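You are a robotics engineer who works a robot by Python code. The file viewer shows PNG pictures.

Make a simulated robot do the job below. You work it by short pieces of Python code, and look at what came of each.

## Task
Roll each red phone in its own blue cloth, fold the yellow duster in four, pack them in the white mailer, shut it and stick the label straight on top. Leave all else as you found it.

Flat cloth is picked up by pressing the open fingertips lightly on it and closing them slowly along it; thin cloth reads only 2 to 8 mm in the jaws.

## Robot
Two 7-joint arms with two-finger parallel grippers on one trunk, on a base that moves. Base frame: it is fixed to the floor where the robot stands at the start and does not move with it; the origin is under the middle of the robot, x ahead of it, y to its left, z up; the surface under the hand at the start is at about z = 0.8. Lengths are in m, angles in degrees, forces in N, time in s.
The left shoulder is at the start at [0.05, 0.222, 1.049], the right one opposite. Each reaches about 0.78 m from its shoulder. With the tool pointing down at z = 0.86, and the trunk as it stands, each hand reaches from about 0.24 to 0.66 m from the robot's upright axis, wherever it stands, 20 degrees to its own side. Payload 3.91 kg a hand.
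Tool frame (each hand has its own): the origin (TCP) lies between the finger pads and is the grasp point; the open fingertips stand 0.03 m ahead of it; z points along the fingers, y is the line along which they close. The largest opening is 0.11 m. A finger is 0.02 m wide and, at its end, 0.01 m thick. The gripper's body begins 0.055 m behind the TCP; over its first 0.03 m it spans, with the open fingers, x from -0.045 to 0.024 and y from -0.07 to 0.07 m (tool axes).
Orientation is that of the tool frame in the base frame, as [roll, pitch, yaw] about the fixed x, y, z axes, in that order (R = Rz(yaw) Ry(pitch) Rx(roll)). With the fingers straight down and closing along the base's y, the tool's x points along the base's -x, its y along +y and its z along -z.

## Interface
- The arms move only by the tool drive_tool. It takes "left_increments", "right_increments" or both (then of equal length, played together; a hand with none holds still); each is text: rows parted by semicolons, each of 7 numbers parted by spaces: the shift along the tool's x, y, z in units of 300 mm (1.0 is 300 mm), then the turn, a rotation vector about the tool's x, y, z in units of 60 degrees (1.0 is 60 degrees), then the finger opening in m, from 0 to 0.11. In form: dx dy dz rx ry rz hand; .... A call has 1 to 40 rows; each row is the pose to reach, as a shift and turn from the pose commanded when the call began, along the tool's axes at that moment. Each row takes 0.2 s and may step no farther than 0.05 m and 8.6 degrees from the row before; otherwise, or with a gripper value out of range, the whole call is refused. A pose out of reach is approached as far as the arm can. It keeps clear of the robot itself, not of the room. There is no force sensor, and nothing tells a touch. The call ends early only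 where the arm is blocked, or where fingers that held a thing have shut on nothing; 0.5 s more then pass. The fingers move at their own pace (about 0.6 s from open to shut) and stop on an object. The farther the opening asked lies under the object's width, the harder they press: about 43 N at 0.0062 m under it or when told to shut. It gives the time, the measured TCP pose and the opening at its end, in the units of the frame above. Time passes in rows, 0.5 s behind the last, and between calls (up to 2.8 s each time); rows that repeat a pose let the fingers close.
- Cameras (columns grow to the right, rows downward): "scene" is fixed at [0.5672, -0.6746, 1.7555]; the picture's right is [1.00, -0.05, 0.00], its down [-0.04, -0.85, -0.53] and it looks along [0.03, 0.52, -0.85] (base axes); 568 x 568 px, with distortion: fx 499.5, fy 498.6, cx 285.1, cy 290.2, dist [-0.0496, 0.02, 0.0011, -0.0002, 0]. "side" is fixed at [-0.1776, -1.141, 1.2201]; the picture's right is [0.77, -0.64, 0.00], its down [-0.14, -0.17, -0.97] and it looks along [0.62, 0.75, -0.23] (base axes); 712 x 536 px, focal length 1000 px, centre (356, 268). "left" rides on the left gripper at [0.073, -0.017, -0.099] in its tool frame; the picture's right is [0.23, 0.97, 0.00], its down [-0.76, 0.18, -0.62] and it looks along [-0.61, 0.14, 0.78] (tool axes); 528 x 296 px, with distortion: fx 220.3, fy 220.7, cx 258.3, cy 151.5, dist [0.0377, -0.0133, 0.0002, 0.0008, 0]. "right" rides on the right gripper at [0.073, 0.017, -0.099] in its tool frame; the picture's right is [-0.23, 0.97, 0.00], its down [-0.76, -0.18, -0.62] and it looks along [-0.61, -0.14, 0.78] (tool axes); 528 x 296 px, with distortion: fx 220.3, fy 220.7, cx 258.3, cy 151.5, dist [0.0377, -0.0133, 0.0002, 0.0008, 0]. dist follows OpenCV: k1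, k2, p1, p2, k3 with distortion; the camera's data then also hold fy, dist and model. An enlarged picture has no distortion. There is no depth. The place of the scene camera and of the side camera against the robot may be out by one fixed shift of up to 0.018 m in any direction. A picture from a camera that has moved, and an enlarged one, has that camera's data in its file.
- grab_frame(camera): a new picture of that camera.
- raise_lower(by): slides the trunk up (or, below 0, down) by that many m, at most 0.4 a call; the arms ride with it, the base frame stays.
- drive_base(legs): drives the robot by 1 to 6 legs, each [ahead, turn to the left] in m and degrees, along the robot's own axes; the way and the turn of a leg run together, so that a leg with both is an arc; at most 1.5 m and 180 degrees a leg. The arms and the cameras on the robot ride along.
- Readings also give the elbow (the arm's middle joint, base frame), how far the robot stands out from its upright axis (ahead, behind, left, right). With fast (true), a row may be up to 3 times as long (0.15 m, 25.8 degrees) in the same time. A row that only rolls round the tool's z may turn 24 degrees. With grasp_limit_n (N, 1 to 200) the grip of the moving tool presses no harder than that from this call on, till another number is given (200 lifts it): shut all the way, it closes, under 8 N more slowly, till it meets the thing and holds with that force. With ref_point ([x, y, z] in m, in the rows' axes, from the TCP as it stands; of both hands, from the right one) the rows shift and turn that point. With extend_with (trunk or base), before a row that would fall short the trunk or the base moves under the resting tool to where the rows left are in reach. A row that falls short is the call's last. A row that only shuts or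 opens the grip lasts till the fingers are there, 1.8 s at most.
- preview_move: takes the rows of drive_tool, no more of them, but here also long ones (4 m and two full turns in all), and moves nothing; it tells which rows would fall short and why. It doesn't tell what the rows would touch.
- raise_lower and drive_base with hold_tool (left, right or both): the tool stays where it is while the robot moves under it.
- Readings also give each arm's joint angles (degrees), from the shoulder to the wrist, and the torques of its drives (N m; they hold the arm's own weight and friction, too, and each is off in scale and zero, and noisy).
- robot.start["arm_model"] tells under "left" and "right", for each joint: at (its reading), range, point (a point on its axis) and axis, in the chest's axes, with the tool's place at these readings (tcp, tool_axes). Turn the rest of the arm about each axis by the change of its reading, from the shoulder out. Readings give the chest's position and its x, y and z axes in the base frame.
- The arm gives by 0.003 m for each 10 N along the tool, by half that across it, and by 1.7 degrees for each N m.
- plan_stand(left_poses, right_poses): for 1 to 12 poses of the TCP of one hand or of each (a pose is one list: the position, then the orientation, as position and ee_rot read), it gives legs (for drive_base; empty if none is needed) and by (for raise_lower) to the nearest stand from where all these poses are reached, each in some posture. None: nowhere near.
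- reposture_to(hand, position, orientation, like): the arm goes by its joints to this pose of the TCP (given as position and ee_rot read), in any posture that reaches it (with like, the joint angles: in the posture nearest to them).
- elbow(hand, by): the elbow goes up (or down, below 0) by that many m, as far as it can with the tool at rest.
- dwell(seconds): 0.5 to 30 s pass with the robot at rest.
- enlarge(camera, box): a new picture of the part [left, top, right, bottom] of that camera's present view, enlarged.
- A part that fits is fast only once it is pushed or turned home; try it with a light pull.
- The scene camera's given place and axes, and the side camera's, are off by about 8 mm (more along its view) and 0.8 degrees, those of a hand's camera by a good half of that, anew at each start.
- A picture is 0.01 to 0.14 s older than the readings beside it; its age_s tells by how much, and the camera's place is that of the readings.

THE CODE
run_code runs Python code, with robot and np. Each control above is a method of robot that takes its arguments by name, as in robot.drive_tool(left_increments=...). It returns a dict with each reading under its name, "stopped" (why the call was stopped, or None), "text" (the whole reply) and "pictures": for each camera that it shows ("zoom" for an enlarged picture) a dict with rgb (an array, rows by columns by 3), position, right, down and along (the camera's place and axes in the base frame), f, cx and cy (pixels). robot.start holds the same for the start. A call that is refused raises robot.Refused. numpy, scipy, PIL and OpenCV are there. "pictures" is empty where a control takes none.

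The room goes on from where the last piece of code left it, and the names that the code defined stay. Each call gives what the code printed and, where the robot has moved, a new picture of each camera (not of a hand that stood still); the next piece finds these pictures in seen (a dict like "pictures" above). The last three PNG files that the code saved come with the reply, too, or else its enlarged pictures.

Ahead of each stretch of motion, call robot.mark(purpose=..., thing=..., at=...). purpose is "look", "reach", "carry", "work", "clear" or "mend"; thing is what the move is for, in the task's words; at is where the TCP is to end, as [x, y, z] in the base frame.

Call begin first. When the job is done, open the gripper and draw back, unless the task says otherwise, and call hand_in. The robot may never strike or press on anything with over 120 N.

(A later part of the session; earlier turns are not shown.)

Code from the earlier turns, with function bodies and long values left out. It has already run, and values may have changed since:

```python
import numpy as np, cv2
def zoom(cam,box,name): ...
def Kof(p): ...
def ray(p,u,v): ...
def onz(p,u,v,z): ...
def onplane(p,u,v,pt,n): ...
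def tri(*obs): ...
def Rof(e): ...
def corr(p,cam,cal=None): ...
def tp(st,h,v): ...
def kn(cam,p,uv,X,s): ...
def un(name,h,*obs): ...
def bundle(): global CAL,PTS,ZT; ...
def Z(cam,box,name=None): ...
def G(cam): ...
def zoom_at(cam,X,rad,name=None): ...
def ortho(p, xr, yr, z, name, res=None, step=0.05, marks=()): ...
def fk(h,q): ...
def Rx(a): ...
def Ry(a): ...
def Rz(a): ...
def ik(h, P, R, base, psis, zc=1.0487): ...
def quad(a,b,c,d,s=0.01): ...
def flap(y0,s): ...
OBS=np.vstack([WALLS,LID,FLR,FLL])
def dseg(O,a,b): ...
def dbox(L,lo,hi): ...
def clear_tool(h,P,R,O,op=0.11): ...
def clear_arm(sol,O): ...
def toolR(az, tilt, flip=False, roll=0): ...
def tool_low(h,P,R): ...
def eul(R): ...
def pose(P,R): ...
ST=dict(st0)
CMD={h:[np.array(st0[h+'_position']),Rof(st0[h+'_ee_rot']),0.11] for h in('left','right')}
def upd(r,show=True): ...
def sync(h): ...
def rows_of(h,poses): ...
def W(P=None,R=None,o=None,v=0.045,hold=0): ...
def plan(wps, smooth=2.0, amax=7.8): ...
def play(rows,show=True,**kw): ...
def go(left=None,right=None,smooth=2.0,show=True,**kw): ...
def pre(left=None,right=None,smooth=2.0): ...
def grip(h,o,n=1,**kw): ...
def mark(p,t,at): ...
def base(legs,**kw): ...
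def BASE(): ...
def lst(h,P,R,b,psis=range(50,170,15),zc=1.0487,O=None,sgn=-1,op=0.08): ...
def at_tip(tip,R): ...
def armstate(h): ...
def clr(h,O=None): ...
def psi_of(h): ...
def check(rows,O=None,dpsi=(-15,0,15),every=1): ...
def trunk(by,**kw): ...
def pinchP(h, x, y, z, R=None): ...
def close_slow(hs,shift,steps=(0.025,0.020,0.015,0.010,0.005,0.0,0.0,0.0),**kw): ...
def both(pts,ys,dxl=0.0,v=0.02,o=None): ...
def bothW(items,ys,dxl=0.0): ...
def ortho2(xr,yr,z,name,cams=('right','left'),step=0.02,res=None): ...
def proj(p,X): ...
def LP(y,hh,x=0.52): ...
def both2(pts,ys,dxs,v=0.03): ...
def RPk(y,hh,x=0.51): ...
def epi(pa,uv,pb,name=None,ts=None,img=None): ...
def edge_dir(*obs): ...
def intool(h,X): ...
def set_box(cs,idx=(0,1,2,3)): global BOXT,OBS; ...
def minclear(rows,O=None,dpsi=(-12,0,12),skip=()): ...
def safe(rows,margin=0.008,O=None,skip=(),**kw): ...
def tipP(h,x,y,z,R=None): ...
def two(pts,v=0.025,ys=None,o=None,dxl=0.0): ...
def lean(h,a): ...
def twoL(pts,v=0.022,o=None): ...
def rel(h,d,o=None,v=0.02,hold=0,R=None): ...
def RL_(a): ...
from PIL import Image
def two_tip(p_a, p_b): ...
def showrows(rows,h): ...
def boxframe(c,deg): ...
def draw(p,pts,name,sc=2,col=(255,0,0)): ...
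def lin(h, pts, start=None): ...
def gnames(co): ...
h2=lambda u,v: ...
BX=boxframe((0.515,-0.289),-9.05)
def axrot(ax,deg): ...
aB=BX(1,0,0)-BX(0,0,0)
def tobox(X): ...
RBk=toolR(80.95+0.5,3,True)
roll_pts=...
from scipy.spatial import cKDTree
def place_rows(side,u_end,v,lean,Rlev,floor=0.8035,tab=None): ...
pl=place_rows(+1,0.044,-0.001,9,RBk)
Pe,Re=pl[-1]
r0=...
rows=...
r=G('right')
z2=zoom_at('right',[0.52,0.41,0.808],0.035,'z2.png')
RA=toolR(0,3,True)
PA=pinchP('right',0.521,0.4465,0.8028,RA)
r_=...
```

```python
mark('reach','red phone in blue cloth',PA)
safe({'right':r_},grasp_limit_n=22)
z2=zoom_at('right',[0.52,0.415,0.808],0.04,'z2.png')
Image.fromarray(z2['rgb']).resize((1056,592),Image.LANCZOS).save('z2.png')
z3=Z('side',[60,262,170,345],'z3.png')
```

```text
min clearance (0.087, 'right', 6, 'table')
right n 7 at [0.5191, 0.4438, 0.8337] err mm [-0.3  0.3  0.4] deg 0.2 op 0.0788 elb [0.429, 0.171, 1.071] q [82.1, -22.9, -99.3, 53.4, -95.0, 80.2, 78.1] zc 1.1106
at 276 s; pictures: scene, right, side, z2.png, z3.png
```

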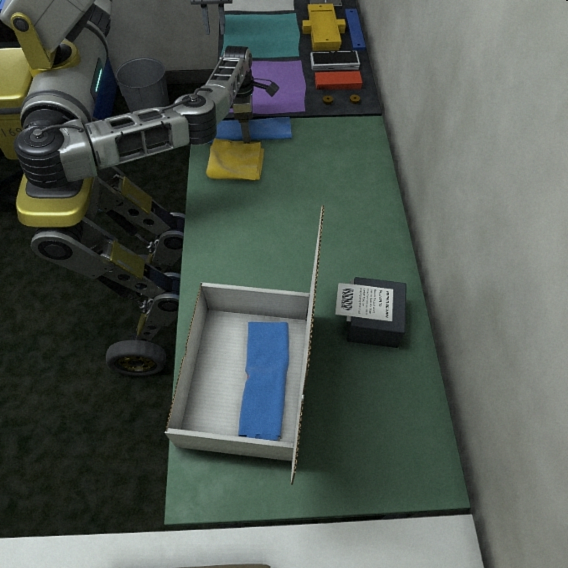

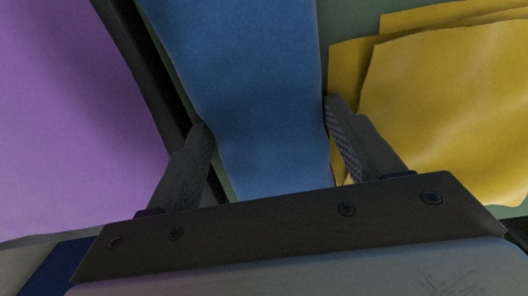

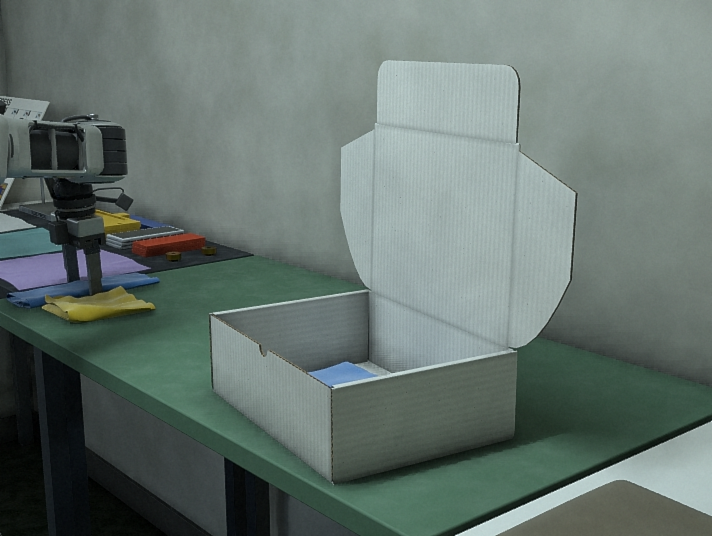

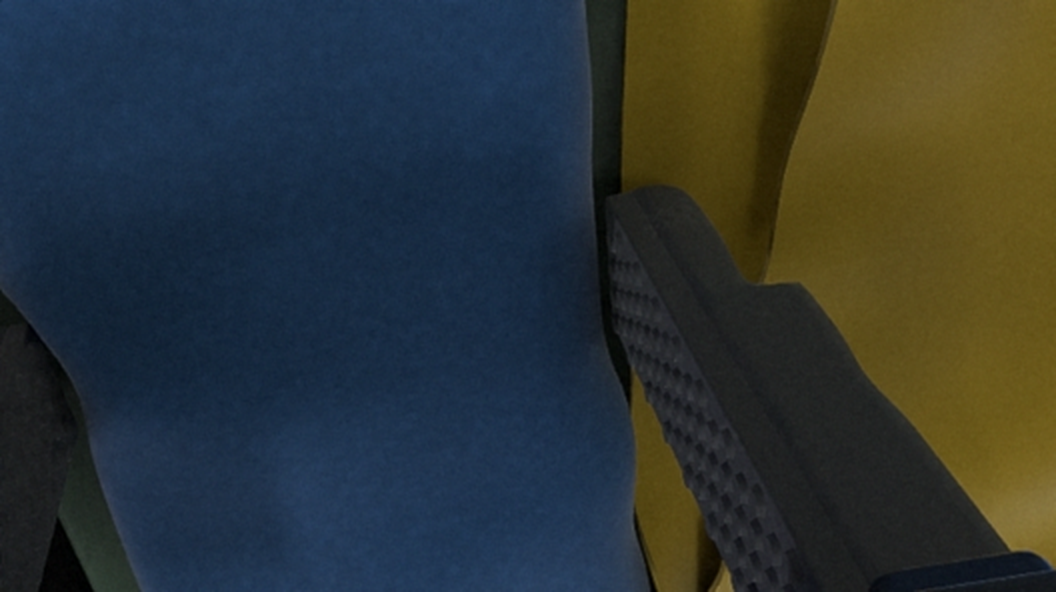

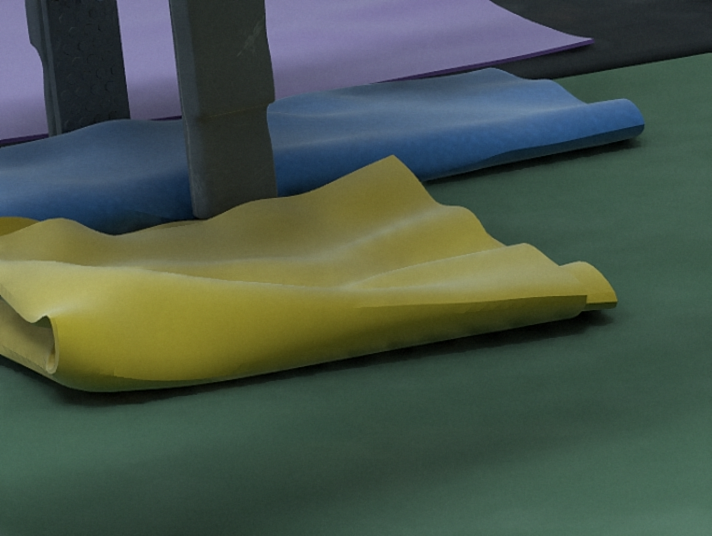

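```python
grip('right',0.0,grasp_limit_n=22)
print(ST['right_opening'])
PA2=CMD['right'][0].copy()
if 0.068<ST['right_opening']<0.076:
    mark('carry','red phone in blue cloth',BX(-0.043,0,0.84))
    r_=lin('right',[(PA2+[0,0,0.005],RA,0,1),(PA2+[0,0,0.016],RA,0,1),(PA2+[0,0,0.076],RA,0,3),(PA2+[-0.002,-0.004,0.10],RA,0,1)])
    safe({'right':r_})
zd=zoom_at('side',[0.51,0.40,0.86],0.17,'z1.png'); zs=zoom_at('scene',[0.51,0.40,0.86],0.17,'z2.png')
```

```text
right n 1 at [0.5192, 0.4436, 0.8338] err mm [-0.2  0.1  0.5] deg 0.2 op 0.071 elb [0.429, 0.171, 1.071] q [82.1, -22.9, -99.3, 53.4, -95.0, 80.2, 78.1] zc 1.1106
0.071
min clearance (0.092, 'right', 0, 'table')
right n 6 at [0.5177, 0.4394, 0.9337] err mm [ 0.3 -0.1  0.4] deg 0.2 op 0.071 elb [0.437, 0.16, 1.124] q [93.0, -20.5, -91.1, 58.7, -89.2, 89.2, 79.8] zc 1.1106
at 279 s; pictures: scene, right, side, z1.png, z2.png
```

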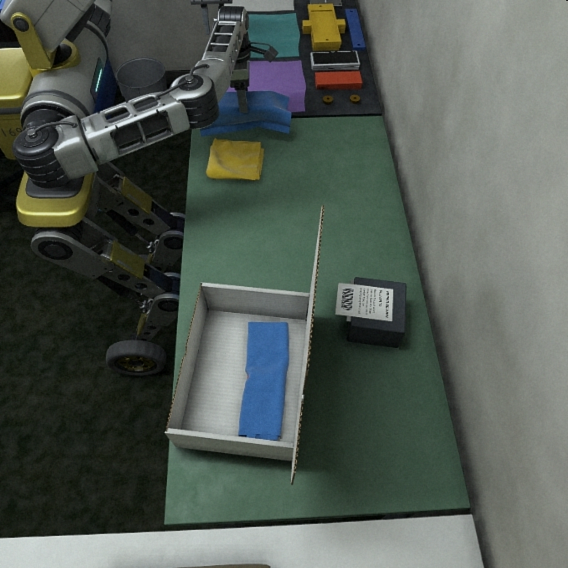

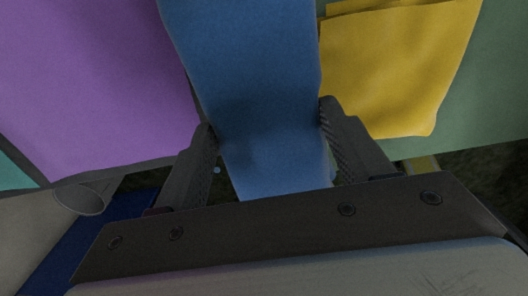

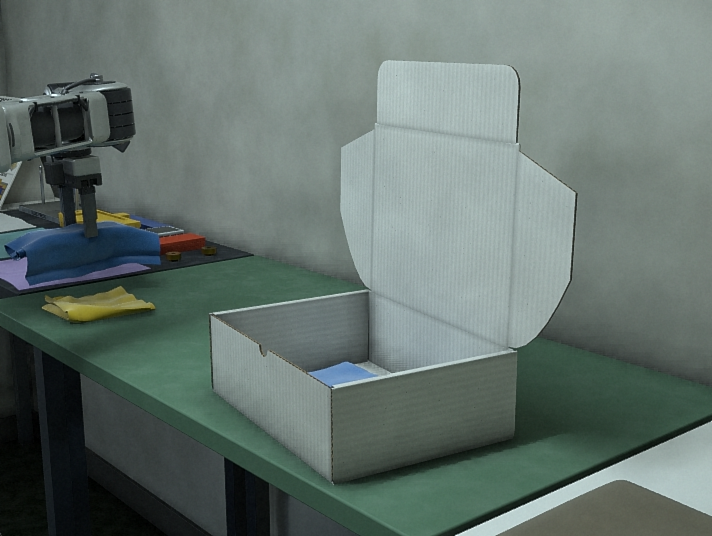

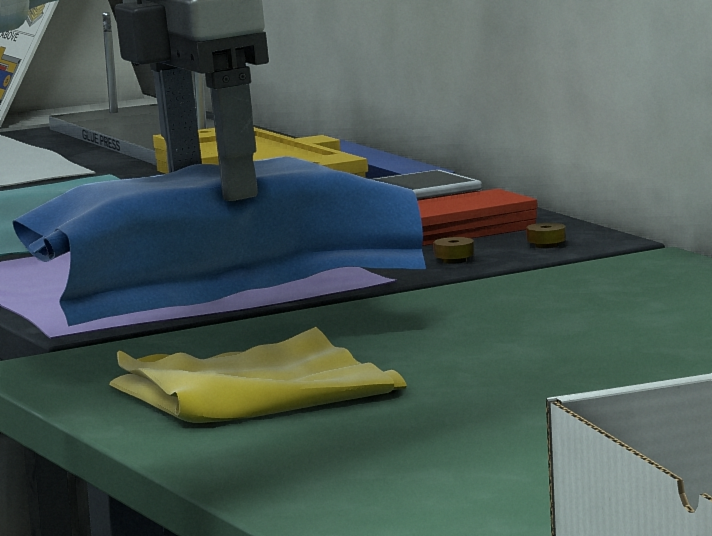

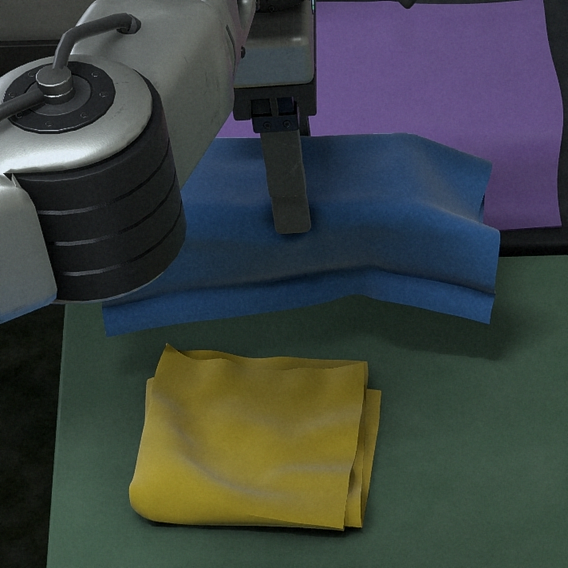

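```python
print(tri((zd,69,324),(zs,107,336)),tri((zd,425,268),(zs,490,323)),'tip',tp(ST,'right',[0,0,0.03]))
zb_=Z('scene',[155,270,355,470])
for uv in [(266,148),(262,230),(258,282),(256,325),(246,390),(238,467),(380,150),(381,260),(368,370),(357,467),(320,146),(320,480)]:
    print(uv,tobox(onz(zb_,*uv,0.814)).round(4))
RFr=toolR(-99.05,3,True)
tabF=[(0.090,0.078,0),(0.070,0.078,0),(0.056,0.076,0),(0.047,0.064,0),(0.039,0.050,0.1),(0.031,0.036,0.3),(0.023,0.023,0.55),(0.015,0.012,0.8),(0.008,0.004,0.95),(0.003,0.0,1.0)]
plF=place_rows(-1,-0.044,0.001,8,RFr,tab=tabF)
rowsF=pre(right=[W(np.array([0.50,0.30,0.985]),toolR(-20,3,True),0,v=0.035),W(np.array([0.49,-0.08,1.02]),toolR(-88,3,True),0,v=0.04),W(BX(0.022,0.0,1.012),RFr,0,v=0.032),W(plF[0][0],plF[0][1],0,v=0.022)],smooth=1.5)
allF={'right':list(rowsF['right'])+[(P,R,0.0) for P,R in plF[1:]]+[(plF[-1][0],plF[-1][1],0.0)]}
print(minclear(allF))
T=cKDTree(OBS)
for P,R,o in allF['right']:
    X=P+roll_pts@R.T; X=X[X[:,2]>0.80]
    body=P+np.array([[x,y,-0.055] for x in(-0.045,0.024) for y in(-0.072,0.072)])@R.T
    fb=P+np.array([[0,y,0.03] for y in(-0.046,0.046)])@R.T
    print(tobox(P).round(3),np.round(eul(R),1),'roll clr',T.query(X)[0].min().round(3),'body u',tobox(body)[:,0].min().round(3),tobox(body)[:,0].max().round(3),'z',body[:,2].min().round(3),'fing',tobox(fb)[:,[0,2]].round(3).tolist())
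```

```text
(array([0.3974, 0.3834, 0.844 ]), [0.002, 0.002]) (array([0.6336, 0.3785, 0.8468]), [0.0008, 0.0008]) tip [0.5192 0.4393 0.9037]
(266, 148) [-0.0133  0.1192  0.814 ]
(262, 230) [-0.0059  0.0519  0.814 ]
(258, 282) [-0.0025  0.0114  0.814 ]
(256, 325) [ 0.0011 -0.0207  0.814 ]
(246, 390) [ 0.0016 -0.0679  0.814 ]
(238, 467) [ 0.0048 -0.1205  0.814 ]
(380, 150) [0.0725 0.1273 0.814 ]
(381, 260) [0.0831 0.0384 0.814 ]
(368, 370) [ 0.0832 -0.0442  0.814 ]
(357, 467) [ 0.0836 -0.1114  0.814 ]
(320, 146) [0.027  0.1255 0.814 ]
(320, 480) [ 0.0602 -0.1227  0.814 ]
rows 27 every row is in reach
(0.008, 'right', 35, 'body')
[-0.112  0.709  0.937] [180.   -3.   -1.5] roll clr 0.458 body u -0.169 -0.081 z 0.99 fing [[-0.116, 0.907], [-0.104, 0.907]]
[-0.111  0.681  0.948] [180.   -3.   -5.6] roll clr 0.421 body u -0.163 -0.085 z 1.0 fing [[-0.112, 0.918], [-0.107, 0.918]]
[-0.11   0.649  0.959] [180.   -3.  -10.1] roll clr 0.38 body u -0.159 -0.087 z 1.012 fing [[-0.107, 0.929], [-0.109, 0.929]]
[-0.109  0.617  0.971] [180.   -3.  -14.6] roll clr 0.34 body u -0.163 -0.081 z 1.024 fing [[-0.103, 0.941], [-0.112, 0.941]]
[-0.107  0.584  0.982] [180.   -3.  -19.5] roll clr 0.3 body u -0.167 -0.073 z 1.034 fing [[-0.097, 0.952], [-0.114, 0.952]]
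[-0.103  0.548  0.988] [180.   -3.  -25.6] roll clr 0.257 body u -0.17 -0.063 z 1.04 fing [[-0.089, 0.958], [-0.115, 0.958]]
[-0.098  0.51   0.991] [180.   -3.  -32.5] roll clr 0.216 body u -0.171 -0.05 z 1.044 fing [[-0.078, 0.961], [-0.115, 0.961]]
[-0.093  0.472  0.995] [180.   -3.  -39.5] roll clr 0.18 body u -0.171 -0.039 z 1.048 fing [[-0.069, 0.965], [-0.115, 0.965]]
[-0.088  0.433  0.999] [180.   -3.  -46.4] roll clr 0.156 body u -0.17 -0.028 z 1.051 fing [[-0.059, 0.969], [-0.115, 0.969]]
[-0.083  0.395  1.002] [180.   -3.  -53.3] roll clr 0.115 body u -0.168 -0.018 z 1.055 fing [[-0.05, 0.972], [-0.114, 0.972]]
[-0.078  0.357  1.006] [180.   -3.  -60.2] roll clr 0.072 body u -0.164 -0.009 z 1.058 fing [[-0.041, 0.976], [-0.113, 0.976]]
[-0.073  0.318  1.009] [180.   -3.  -67.1] roll clr 0.033 body u -0.159 -0.001 z 1.062 fing [[-0.033, 0.979], [-0.111, 0.979]]
[-0.068  0.28   1.013] [180.  -3. -74.] roll clr 0.025 body u -0.153 0.006 z 1.065 fing [[-0.025, 0.983], [-0.109, 0.983]]
[-0.063  0.242  1.016] [180.   -3.  -80.9] roll clr 0.023 body u -0.146 0.012 z 1.069 fing [[-0.019, 0.986], [-0.106, 0.986]]
[-0.056  0.205  1.019] [180.   -3.  -86.8] roll clr 0.032 body u -0.137 0.018 z 1.072 fing [[-0.011, 0.989], [-0.101, 0.989]]
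[-0.046  0.174  1.019] [180.   -3.  -89.5] roll clr 0.022 body u -0.125 0.028 z 1.071 fing [[-0.001, 0.989], [-0.092, 0.989]]
[-0.035  0.145  1.018] [-180.    -3.   -91.1] roll clr 0.029 body u -0.113 0.039 z 1.07 fing [[0.011, 0.988], [-0.08, 0.988]]
[-0.024  0.117  1.017] [-180.    -3.   -92.7] roll clr 0.023 body u -0.101 0.05 z 1.069 fing [[0.022, 0.987], [-0.069, 0.987]]
[-0.012  0.088  1.015] [-180.    -3.   -94.3] roll clr 0.018 body u -0.088 0.061 z 1.068 fing [[0.034, 0.986], [-0.058, 0.986]]
[-0.001  0.059  1.014] [-180.    -3.   -95.8] roll clr 0.029 body u -0.076 0.072 z 1.067 fing [[0.045, 0.984], [-0.047, 0.984]]
[0.01  0.03  1.013] [180.   -3.  -97.4] roll clr 0.009 body u -0.063 0.083 z 1.066 fing [[0.056, 0.983], [-0.036, 0.983]]
[0.02  0.007 1.008] [-180.    -3.   -98.7] roll clr 0.023 body u -0.052 0.092 z 1.061 fing [[0.066, 0.978], [-0.026, 0.978]]
[0.025 0.001 0.992] [-180.   -3.  -99.] roll clr 0.025 body u -0.047 0.097 z 1.044 fing [[0.071, 0.962], [-0.021, 0.962]]
[0.028 0.001 0.971] [-180.   -3.  -99.] roll clr 0.026 body u -0.044 0.1 z 1.023 fing [[0.074, 0.941], [-0.018, 0.941]]
[0.03  0.002 0.949] [-180.   -3.  -99.] roll clr 0.026 body u -0.042 0.102 z 1.002 fing [[0.076, 0.919], [-0.016, 0.919]]
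[0.033 0.002 0.931] [-180.   -3.  -99.] roll clr 0.023 body u -0.039 0.105 z 0.983 fing [[0.079, 0.901], [-0.013, 0.901]]
[0.034 0.003 0.923] [-180.   -3.  -99.] roll clr 0.022 body u -0.038 0.106 z 0.976 fing [[0.08, 0.893], [-0.012, 0.893]]
[0.034 0.003 0.903] [-180.   -3.  -99.] roll clr 0.022 body u -0.038 0.106 z 0.956 fing [[0.08, 0.874], [-0.012, 0.874]]
[0.032 0.003 0.889] [-180.   -3.  -99.] roll clr 0.022 body u -0.04 0.104 z 0.942 fing [[0.078, 0.86], [-0.014, 0.86]]
[0.02  0.003 0.88 ] [-180.   -3.  -99.] roll clr 0.022 body u -0.052 0.092 z 0.933 fing [[0.066, 0.85], [-0.026, 0.85]]
[0.006 0.003 0.873] [179.2  -3.  -99. ] roll clr 0.022 body u -0.065 0.079 z 0.925 fing [[0.052, 0.842], [-0.04, 0.844]]
[-0.007  0.003  0.866] [177.6  -3.  -98.9] roll clr 0.022 body u -0.076 0.068 z 0.916 fing [[0.038, 0.834], [-0.054, 0.838]]
[-0.019  0.003  0.86 ] [175.6  -3.  -98.8] roll clr 0.022 body u -0.086 0.057 z 0.907 fing [[0.025, 0.826], [-0.067, 0.833]]
[-0.029  0.003  0.853] [173.6  -3.  -98.7] roll clr 0.022 body u -0.094 0.049 z 0.898 fing [[0.014, 0.818], [-0.078, 0.829]]
[-0.036  0.003  0.847] [172.4  -3.  -98.7] roll clr 0.019 body u -0.1 0.043 z 0.89 fing [[0.006, 0.811], [-0.086, 0.824]]
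[-0.04   0.003  0.842] [172.   -3.  -98.6] roll clr 0.022 body u -0.104 0.039 z 0.884 fing [[0.002, 0.806], [-0.09, 0.819]]
[-0.04   0.003  0.842] [172.   -3.  -98.6] roll clr 0.022 body u -0.104 0.039 z 0.884 fing [[0.002, 0.806], [-0.09, 0.819]]
at 280 s; pictures: scene, side, 502_zoom.png
```

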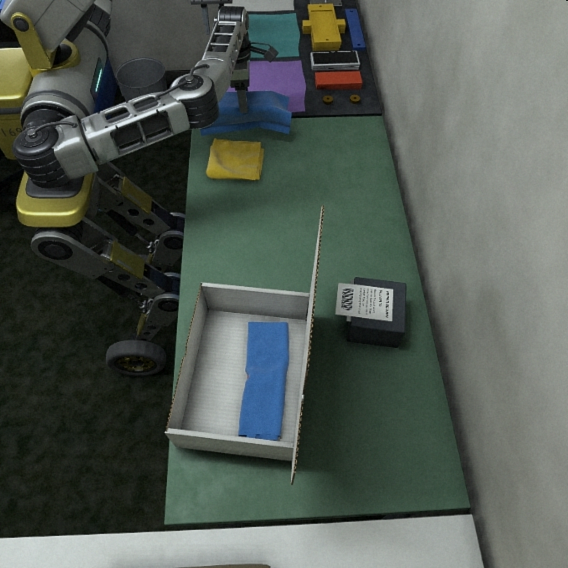

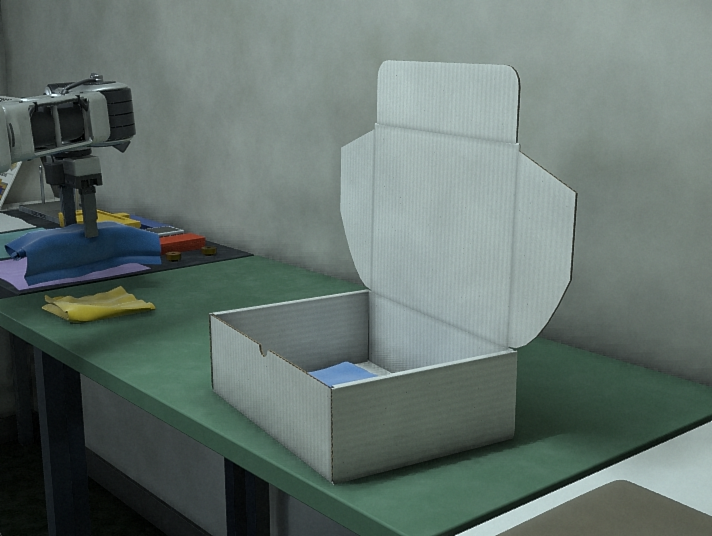

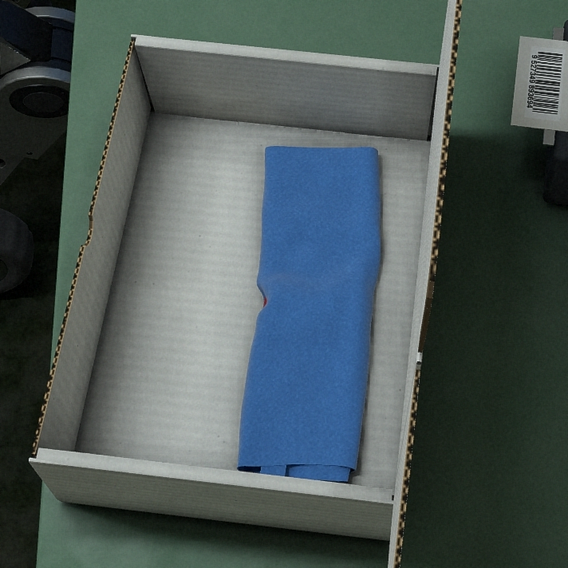

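```python
tabF=[(0.090,0.071,0),(0.070,0.072,0),(0.056,0.071,0),(0.047,0.061,0),(0.040,0.049,0.1),(0.034,0.036,0.3),(0.028,0.022,0.55),(0.022,0.010,0.8),(0.014,0.003,0.95),(0.007,0.0,1.0),(0.003,0.0,1.0)]
plF=place_rows(-1,-0.047,0.001,9.5,RFr,tab=tabF)
rowsF=pre(right=[W(np.array([0.50,0.30,0.985]),toolR(-20,3,True),0,v=0.035),W(np.array([0.49,-0.08,1.025]),toolR(-88,3,True),0,v=0.04),W(BX(0.015,0.0,1.022),RFr,0,v=0.03),W(plF[0][0],plF[0][1],0,v=0.022)],smooth=1.5)
allF={'right':list(rowsF['right'])+[(P,R,0.0) for P,R in plF[1:]]+[(plF[-1][0],plF[-1][1],0.0)]}
print(minclear(allF))
for P,R,o in allF['right'][-8:]:
    body=P+np.array([[x,y,-0.055] for x in(-0.045,0.024) for y in(-0.072,0.072)])@R.T
    b=tobox(body); print(b[np.argmin(b[:,0])].round(4))
safe(allF,margin=0.004)
zs=Z('scene',[155,270,355,470],'z1.png')
```

```text
rows 28 every row is in reach
(0.009, 'right', 37, 'body')
[-0.0686  0.0504  0.928 ]
[-0.0788  0.0504  0.9257]
[-0.0892  0.0504  0.9243]
[-0.0975  0.0504  0.9228]
[-0.1022  0.0504  0.9174]
[-0.1044  0.0504  0.9112]
[-0.1044  0.0504  0.9072]
[-0.1044  0.0504  0.9072]
min clearance (0.009, 'right', 37, 'body')
right n 39 at [0.4733, -0.2798, 0.8433] err mm [-0.6  0.  -0.2] deg 0.1 op 0.071 elb [0.226, -0.257, 1.099] q [82.1, 82.7, -95.9, 82.7, -90.6, 86.2, 99.5] zc 1.1085
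at 288 s; pictures: scene, right, side, z1.png
```

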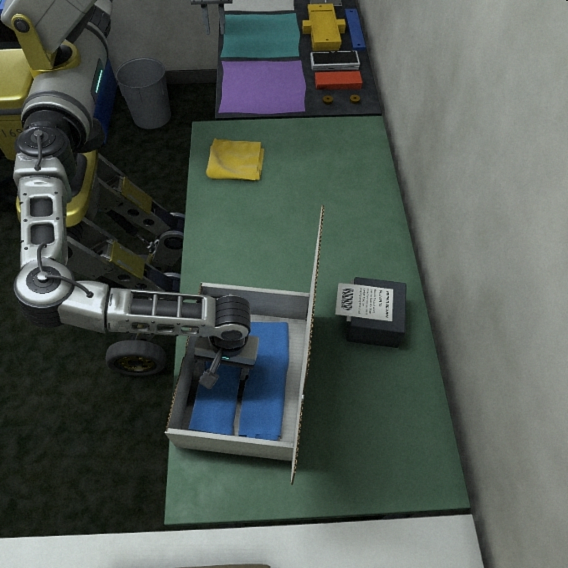

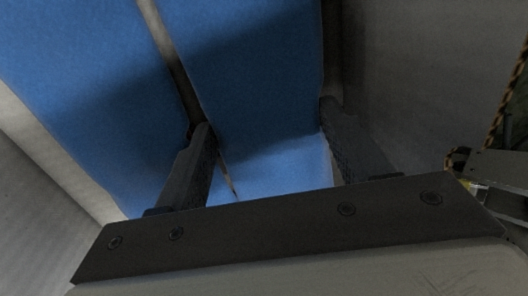

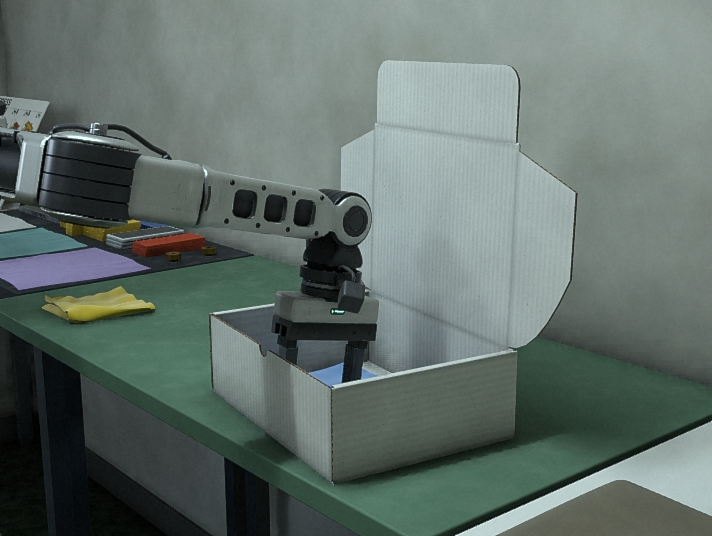

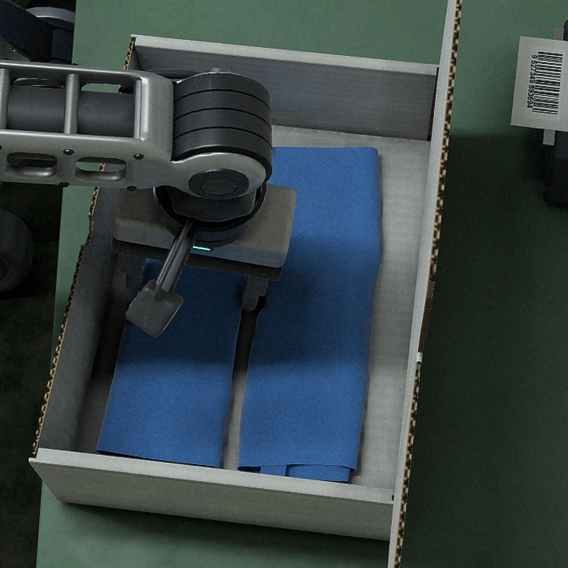

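```python
Pe,Re=plF[-1]
mark('clear','red phone in blue cloth',BX(-0.03,0.0,0.96))
sh=-0.002*aB
r0=lin('right',[(Pe+sh*0.5+[0,0,0.0005],Re,0.079,1),(Pe+sh+[0,0,0.001],Re,0.086,1),(Pe+sh+[0,0,0.001],Re,0.086,1),(Pe+sh-0.010*Re[:,2],Re,0.086,1),(Pe+sh-0.030*Re[:,2],Re,0.086,1)])
safe({'right':r0},margin=0.004)
RD=toolR(-3,10,True)
rows=pre(right=[W(BX(-0.03,0.0,0.965),toolR(-97,3,True),0.08,v=0.035),W(np.array([0.485,0.0,0.975]),toolR(-45,6,True),0.06,v=0.047),W(np.array([0.478,0.22,0.93]),RD,0.04,v=0.047),W(np.array([0.478,0.262,0.895]),RD,0.04,v=0.03)],smooth=1.5)
mark('reach','yellow duster',[0.478,0.262,0.895])
safe(rows,grasp_limit_n=200)
r=G('right')
ortho(r,(0.38,0.60),(0.20,0.42),0.808,'o1.png',step=0.02)
zs=Z('scene',[155,270,355,470],'z1.png')
zd=Z('side',[35,262,165,360],'z2.png')
```

```text
min clearance (0.005, 'right', 2, 'fing')
right n 5 at [0.4768, -0.2789, 0.8736] err mm [-0.2 -0.1  0.6] deg 0.1 op 0.086 elb [0.224, -0.258, 1.102] q [84.8, 83.1, -93.2, 83.4, -91.0, 91.5, 99.6] zc 1.1085
rows 19 every row is in reach
min clearance (0.011, 'right', 0, 'fing')
right n 19 at [0.478, 0.2625, 0.8959] err mm [0.  0.5 0.9] deg 0.4 op 0.0416 elb [0.459, -0.023, 1.108] q [90.2, 15.4, -95.2, 111.5, -101.3, 87.0, 100.4] zc 1.1089
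at 294 s; pictures: scene, right, side, o1.png, z1.png, z2.png
```

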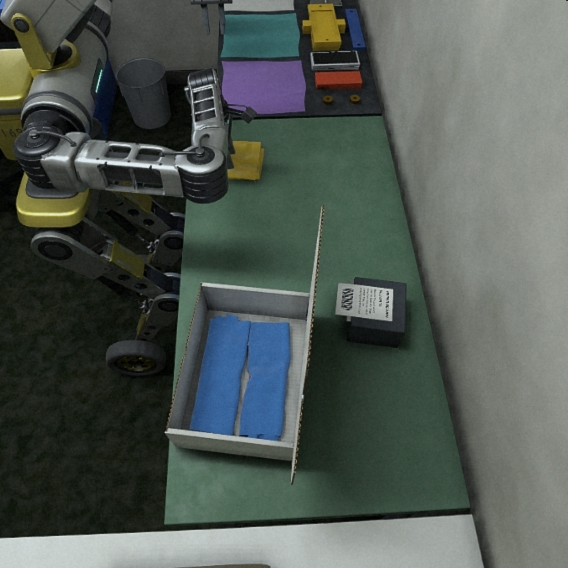

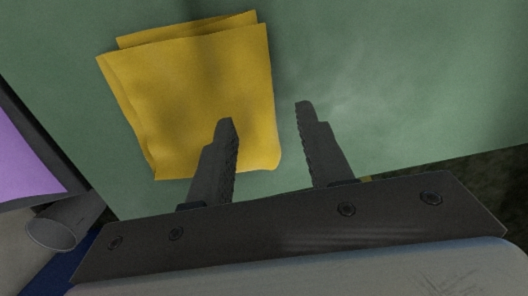

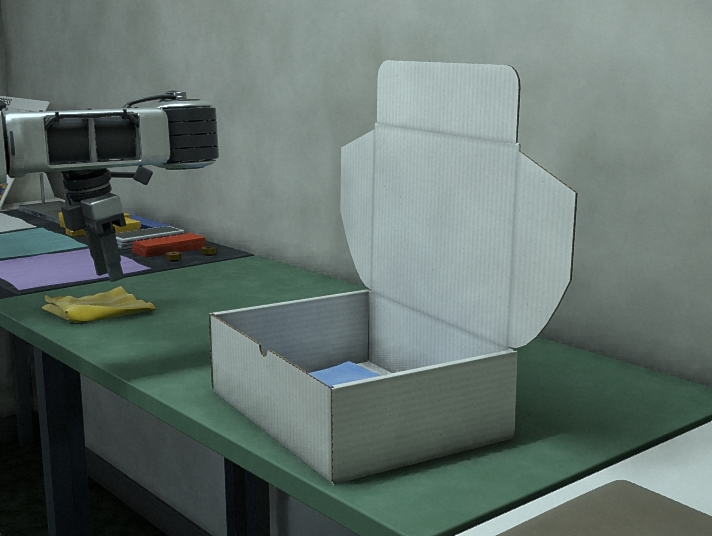

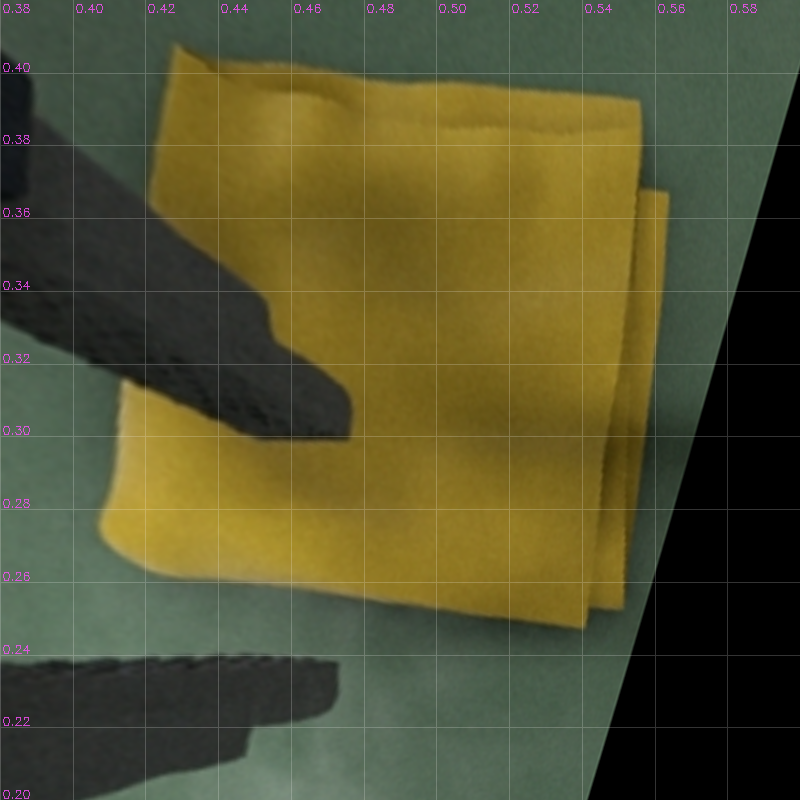

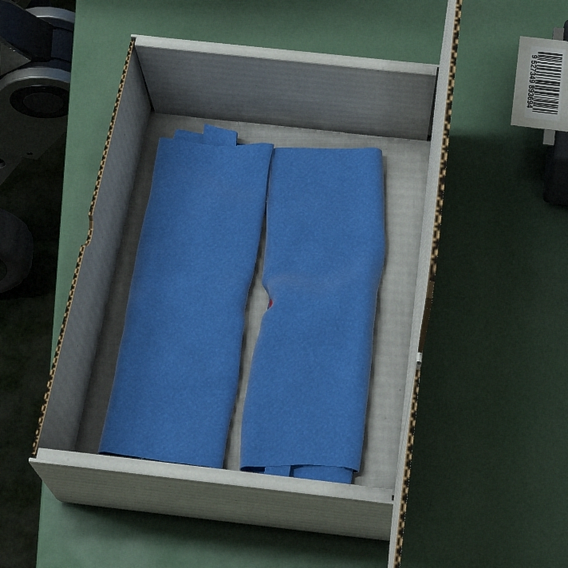

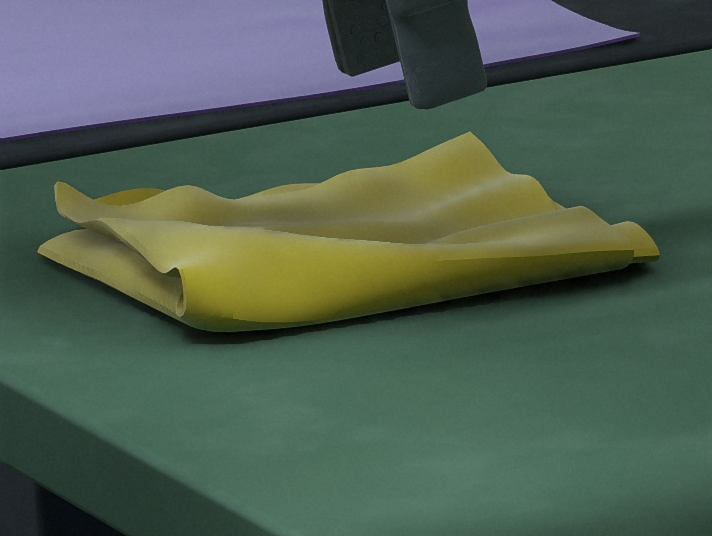

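```python
az=-7.0
ex=np.array([np.cos(np.radians(az)),np.sin(np.radians(az)),0]); ey=np.array([-ex[1],ex[0],0])
RDu=axrot(ex,3.0)@toolR(az,10,True)
def fcorn(P,R,o,sgn):
    return P+np.array([[x,sgn*y,0.03] for x in(-0.01,0.01) for y in(o/2,o/2+0.01)])@R.T
o0=0.034
tipc=np.array([0.480,0.2555,0.803])+ey*(o0/2-0.0045)
P0=tipc-0.03*RDu[:,2]
lo=min(fcorn(P0,RDu,o0,1)[:,2].min(),fcorn(P0,RDu,o0,-1)[:,2].min())
P0[2]+=0.7994-lo
print(fcorn(P0,RDu,o0,1).round(4),fcorn(P0,RDu,o0,-1).round(4))
yin=-RDu[:,1] if RDu[1,1]<0 else RDu[:,1]
r_=lin('right',[(P0+[0,0,0.035],RDu,o0,1),(P0+[0,0,0.016],RDu,o0,1),(P0+[0,0,0.005],RDu,o0,1),(P0,RDu,o0,1),(P0,RDu,o0,1)])
r_+=[(P0+yin*(o0-max(o,0.005))/2-np.array([0,0,0.0005])*(o0-max(o,0.005))/0.029,RDu,o) for o in (0.029,0.024,0.019,0.014,0.009,0.004,0.0,0.0,0.0)]
mark('reach','yellow duster',P0)
safe({'right':r_})
z2=zoom_at('right',[0.48,0.29,0.81],0.09,'z1.png')
zd=Z('side',[35,262,165,360],'z2.png')
```

```text
[[0.4697 0.2523 0.7999]
 [0.4685 0.2424 0.7994]
 [0.4892 0.2498 0.8034]
 [0.488  0.2399 0.8029]] [[0.4738 0.286  0.8017]
 [0.475  0.296  0.8022]
 [0.4934 0.2835 0.8052]
 [0.4946 0.2934 0.8057]]
min clearance (0.078, 'right', 7, 'table')
right n 14 at [0.478, 0.2816, 0.8357] err mm [0.1 0.2 3.4] deg 0.3 op 0.0068 elb [0.459, -0.009, 1.069] q [82.8, 12.7, -99.7, 107.8, -110.8, 81.1, 106.0] zc 1.1089
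at 297 s; pictures: scene, right, side, z1.png, z2.png
```

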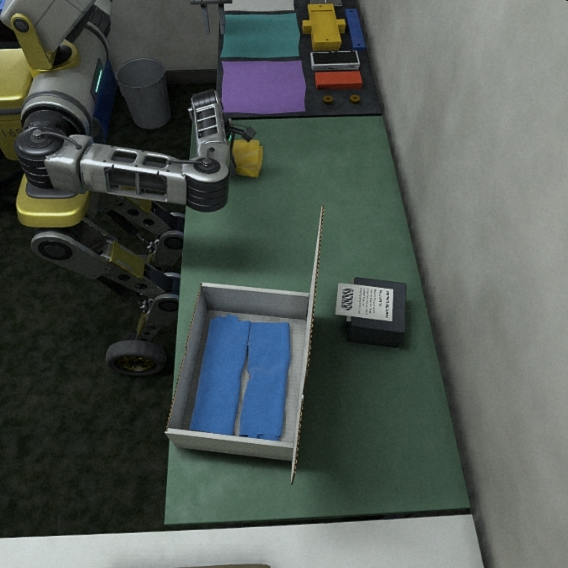

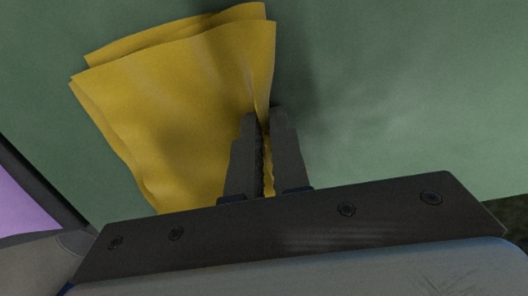

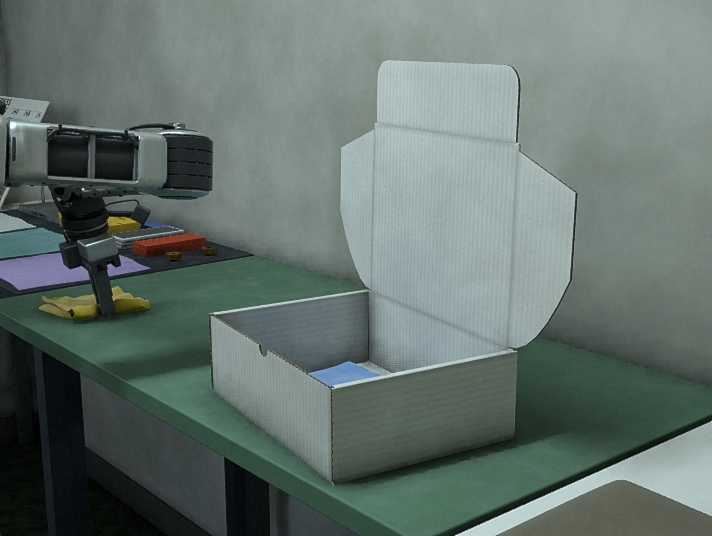

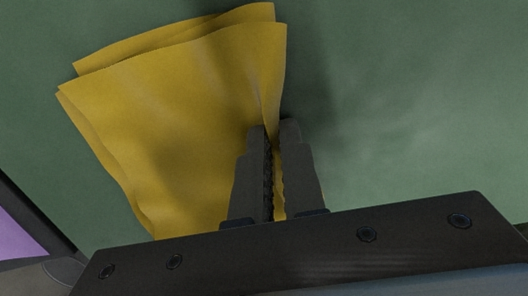

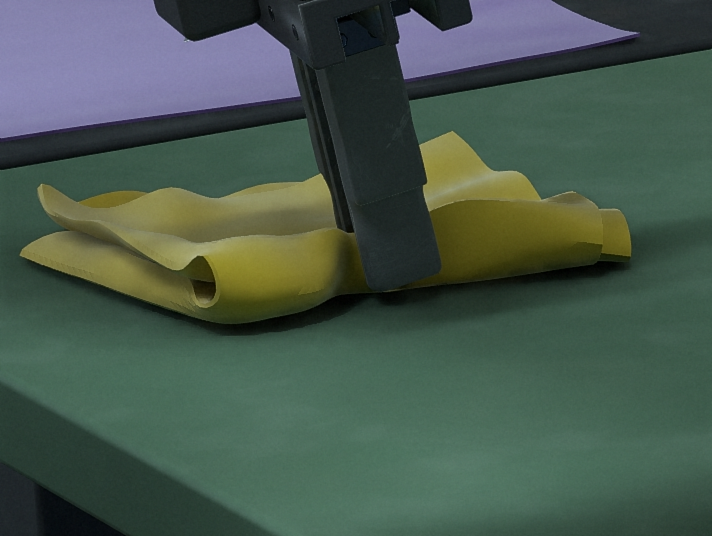

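```python
P1=CMD['right'][0].copy()
mark('carry','yellow duster',BX(0,-0.045,0.86))
r_=lin('right',[(P1+[0,0,0.008],RDu,0,1),(P1+[0,0.002,0.022],RDu,0,1),(P1+[0,0.008,0.062],RDu,0,2),(P1+[0,0.018,0.105],RDu,0,2),(P1+[0,0.018,0.15],RDu,0,2),(P1+[0,0.012,0.17],RDu,0,1)])
safe({'right':r_})
zd=zoom_at('side',[0.48,0.30,0.90],0.12,'z1.png'); zs=zoom_at('scene',[0.48,0.30,0.90],0.12,'z2.png')
```

```text
min clearance (0.086, 'right', 0, 'table')
right n 9 at [0.4772, 0.2935, 1.0033] err mm [-0.7  0.1  1. ] deg 0.2 op 0.0036 elb [0.459, 0.001, 1.158] q [99.3, 10.8, -83.1, 106.1, -89.2, 95.1, 103.4] zc 1.1079
at 300 s; pictures: scene, right, side, z1.png, z2.png
```

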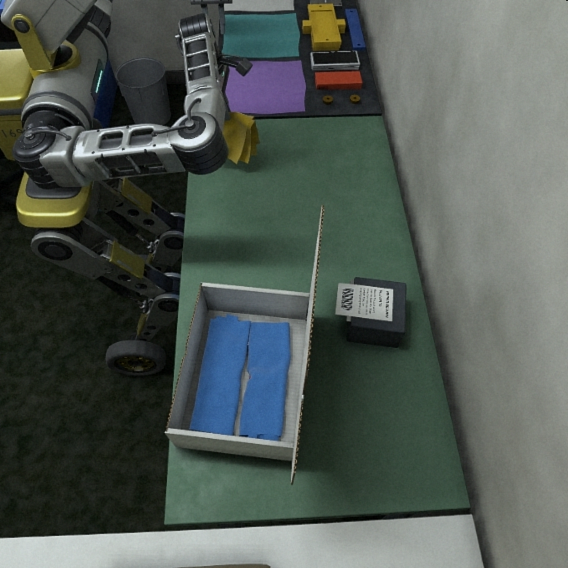

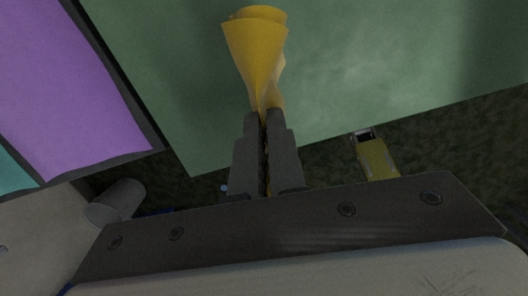

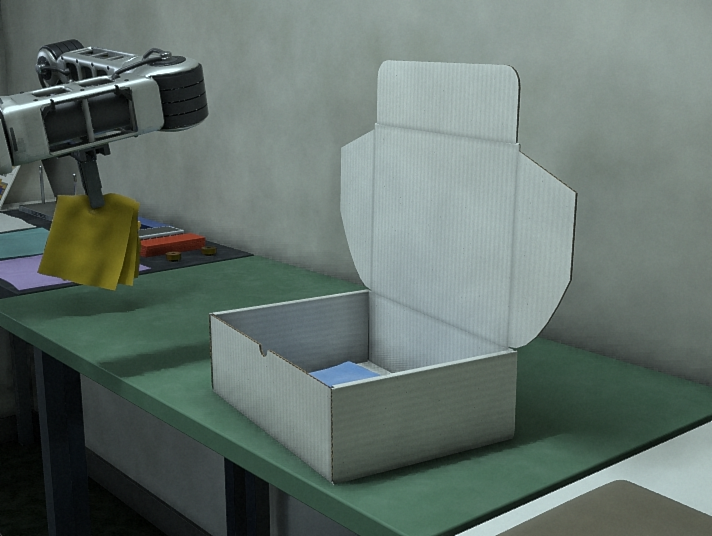

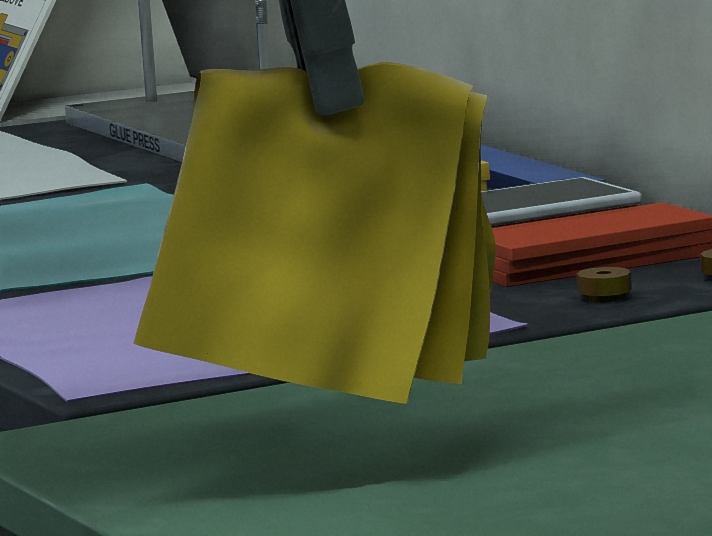

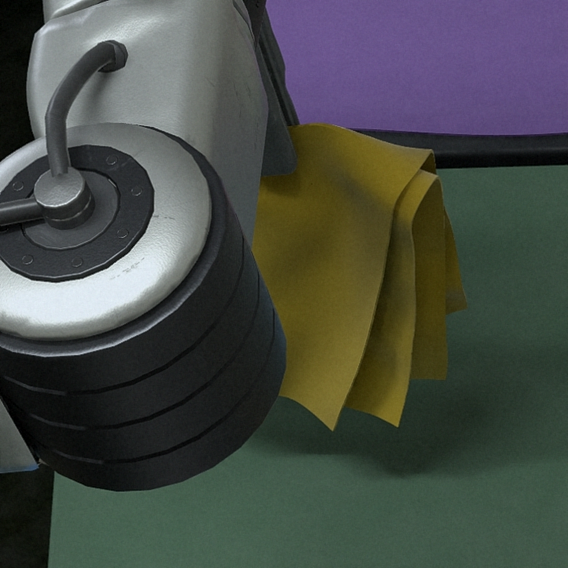

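```python
tipn=tp(ST,'right',[0,0,0.03]); print('tip',tipn)
for nm,a_,b_ in [('L1',(407,403),(333,431)),('L2',(462,383),(398,428)),('L3',(486,358),(447,379)),('fold far',(471,86),(432,150)),('inner fold far',(486,95),(437,175))]:
    X,e=tri((zd,*a_),(zs,*b_)); d_=X-tipn; print(nm,X.round(4),e,'rel',np.round([d_@ex,d_@ey,d_[2]],3))
X=onplane(zd,135,343,tipn,ey); d_=X-tipn; print('near corner',np.round([d_@ex,d_@ey,d_[2]],3))
X=onplane(zd,201,71,tipn,ey); d_=X-tipn; print('near top',np.round([d_@ex,d_@ey,d_[2]],3))
for dy in (0.02,0.04,0.06):
    X=onplane(zs,467,308,tipn+ey*dy,ey); d_=X-tipn; print('L4',np.round([d_@ex,d_@ey,d_[2]],3))
zl_=zoom_at('left',[0.48,0.30,0.90],0.13,'z3.png')
zr_=Z('right',[200,0,330,130],'z1.png')
```

```text
tip [0.4825 0.2944 0.9738]
L1 [0.4954 0.2722 0.8422] [0.0013, 0.0013] rel [ 0.015 -0.021 -0.132]
L2 [0.5232 0.2701 0.8465] [0.0004, 0.0004] rel [ 0.043 -0.019 -0.127]
L3 [0.5463 0.2936 0.8508] [0.0009, 0.0009] rel [ 0.063  0.007 -0.123]
fold far [0.5457 0.291  0.9776] [0.0001, 0.0001] rel [0.063 0.004 0.004]
inner fold far [0.5473 0.2796 0.9746] [0.0003, 0.0003] rel [ 0.066 -0.007  0.001]
near corner [-0.096 -0.    -0.094]
near top [-0.059  0.     0.022]
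L4 [ 0.072  0.02  -0.092]
L4 [ 0.069  0.04  -0.111]
L4 [ 0.066  0.06  -0.129]
at 301 s; pictures: z3.png, z1.png
```

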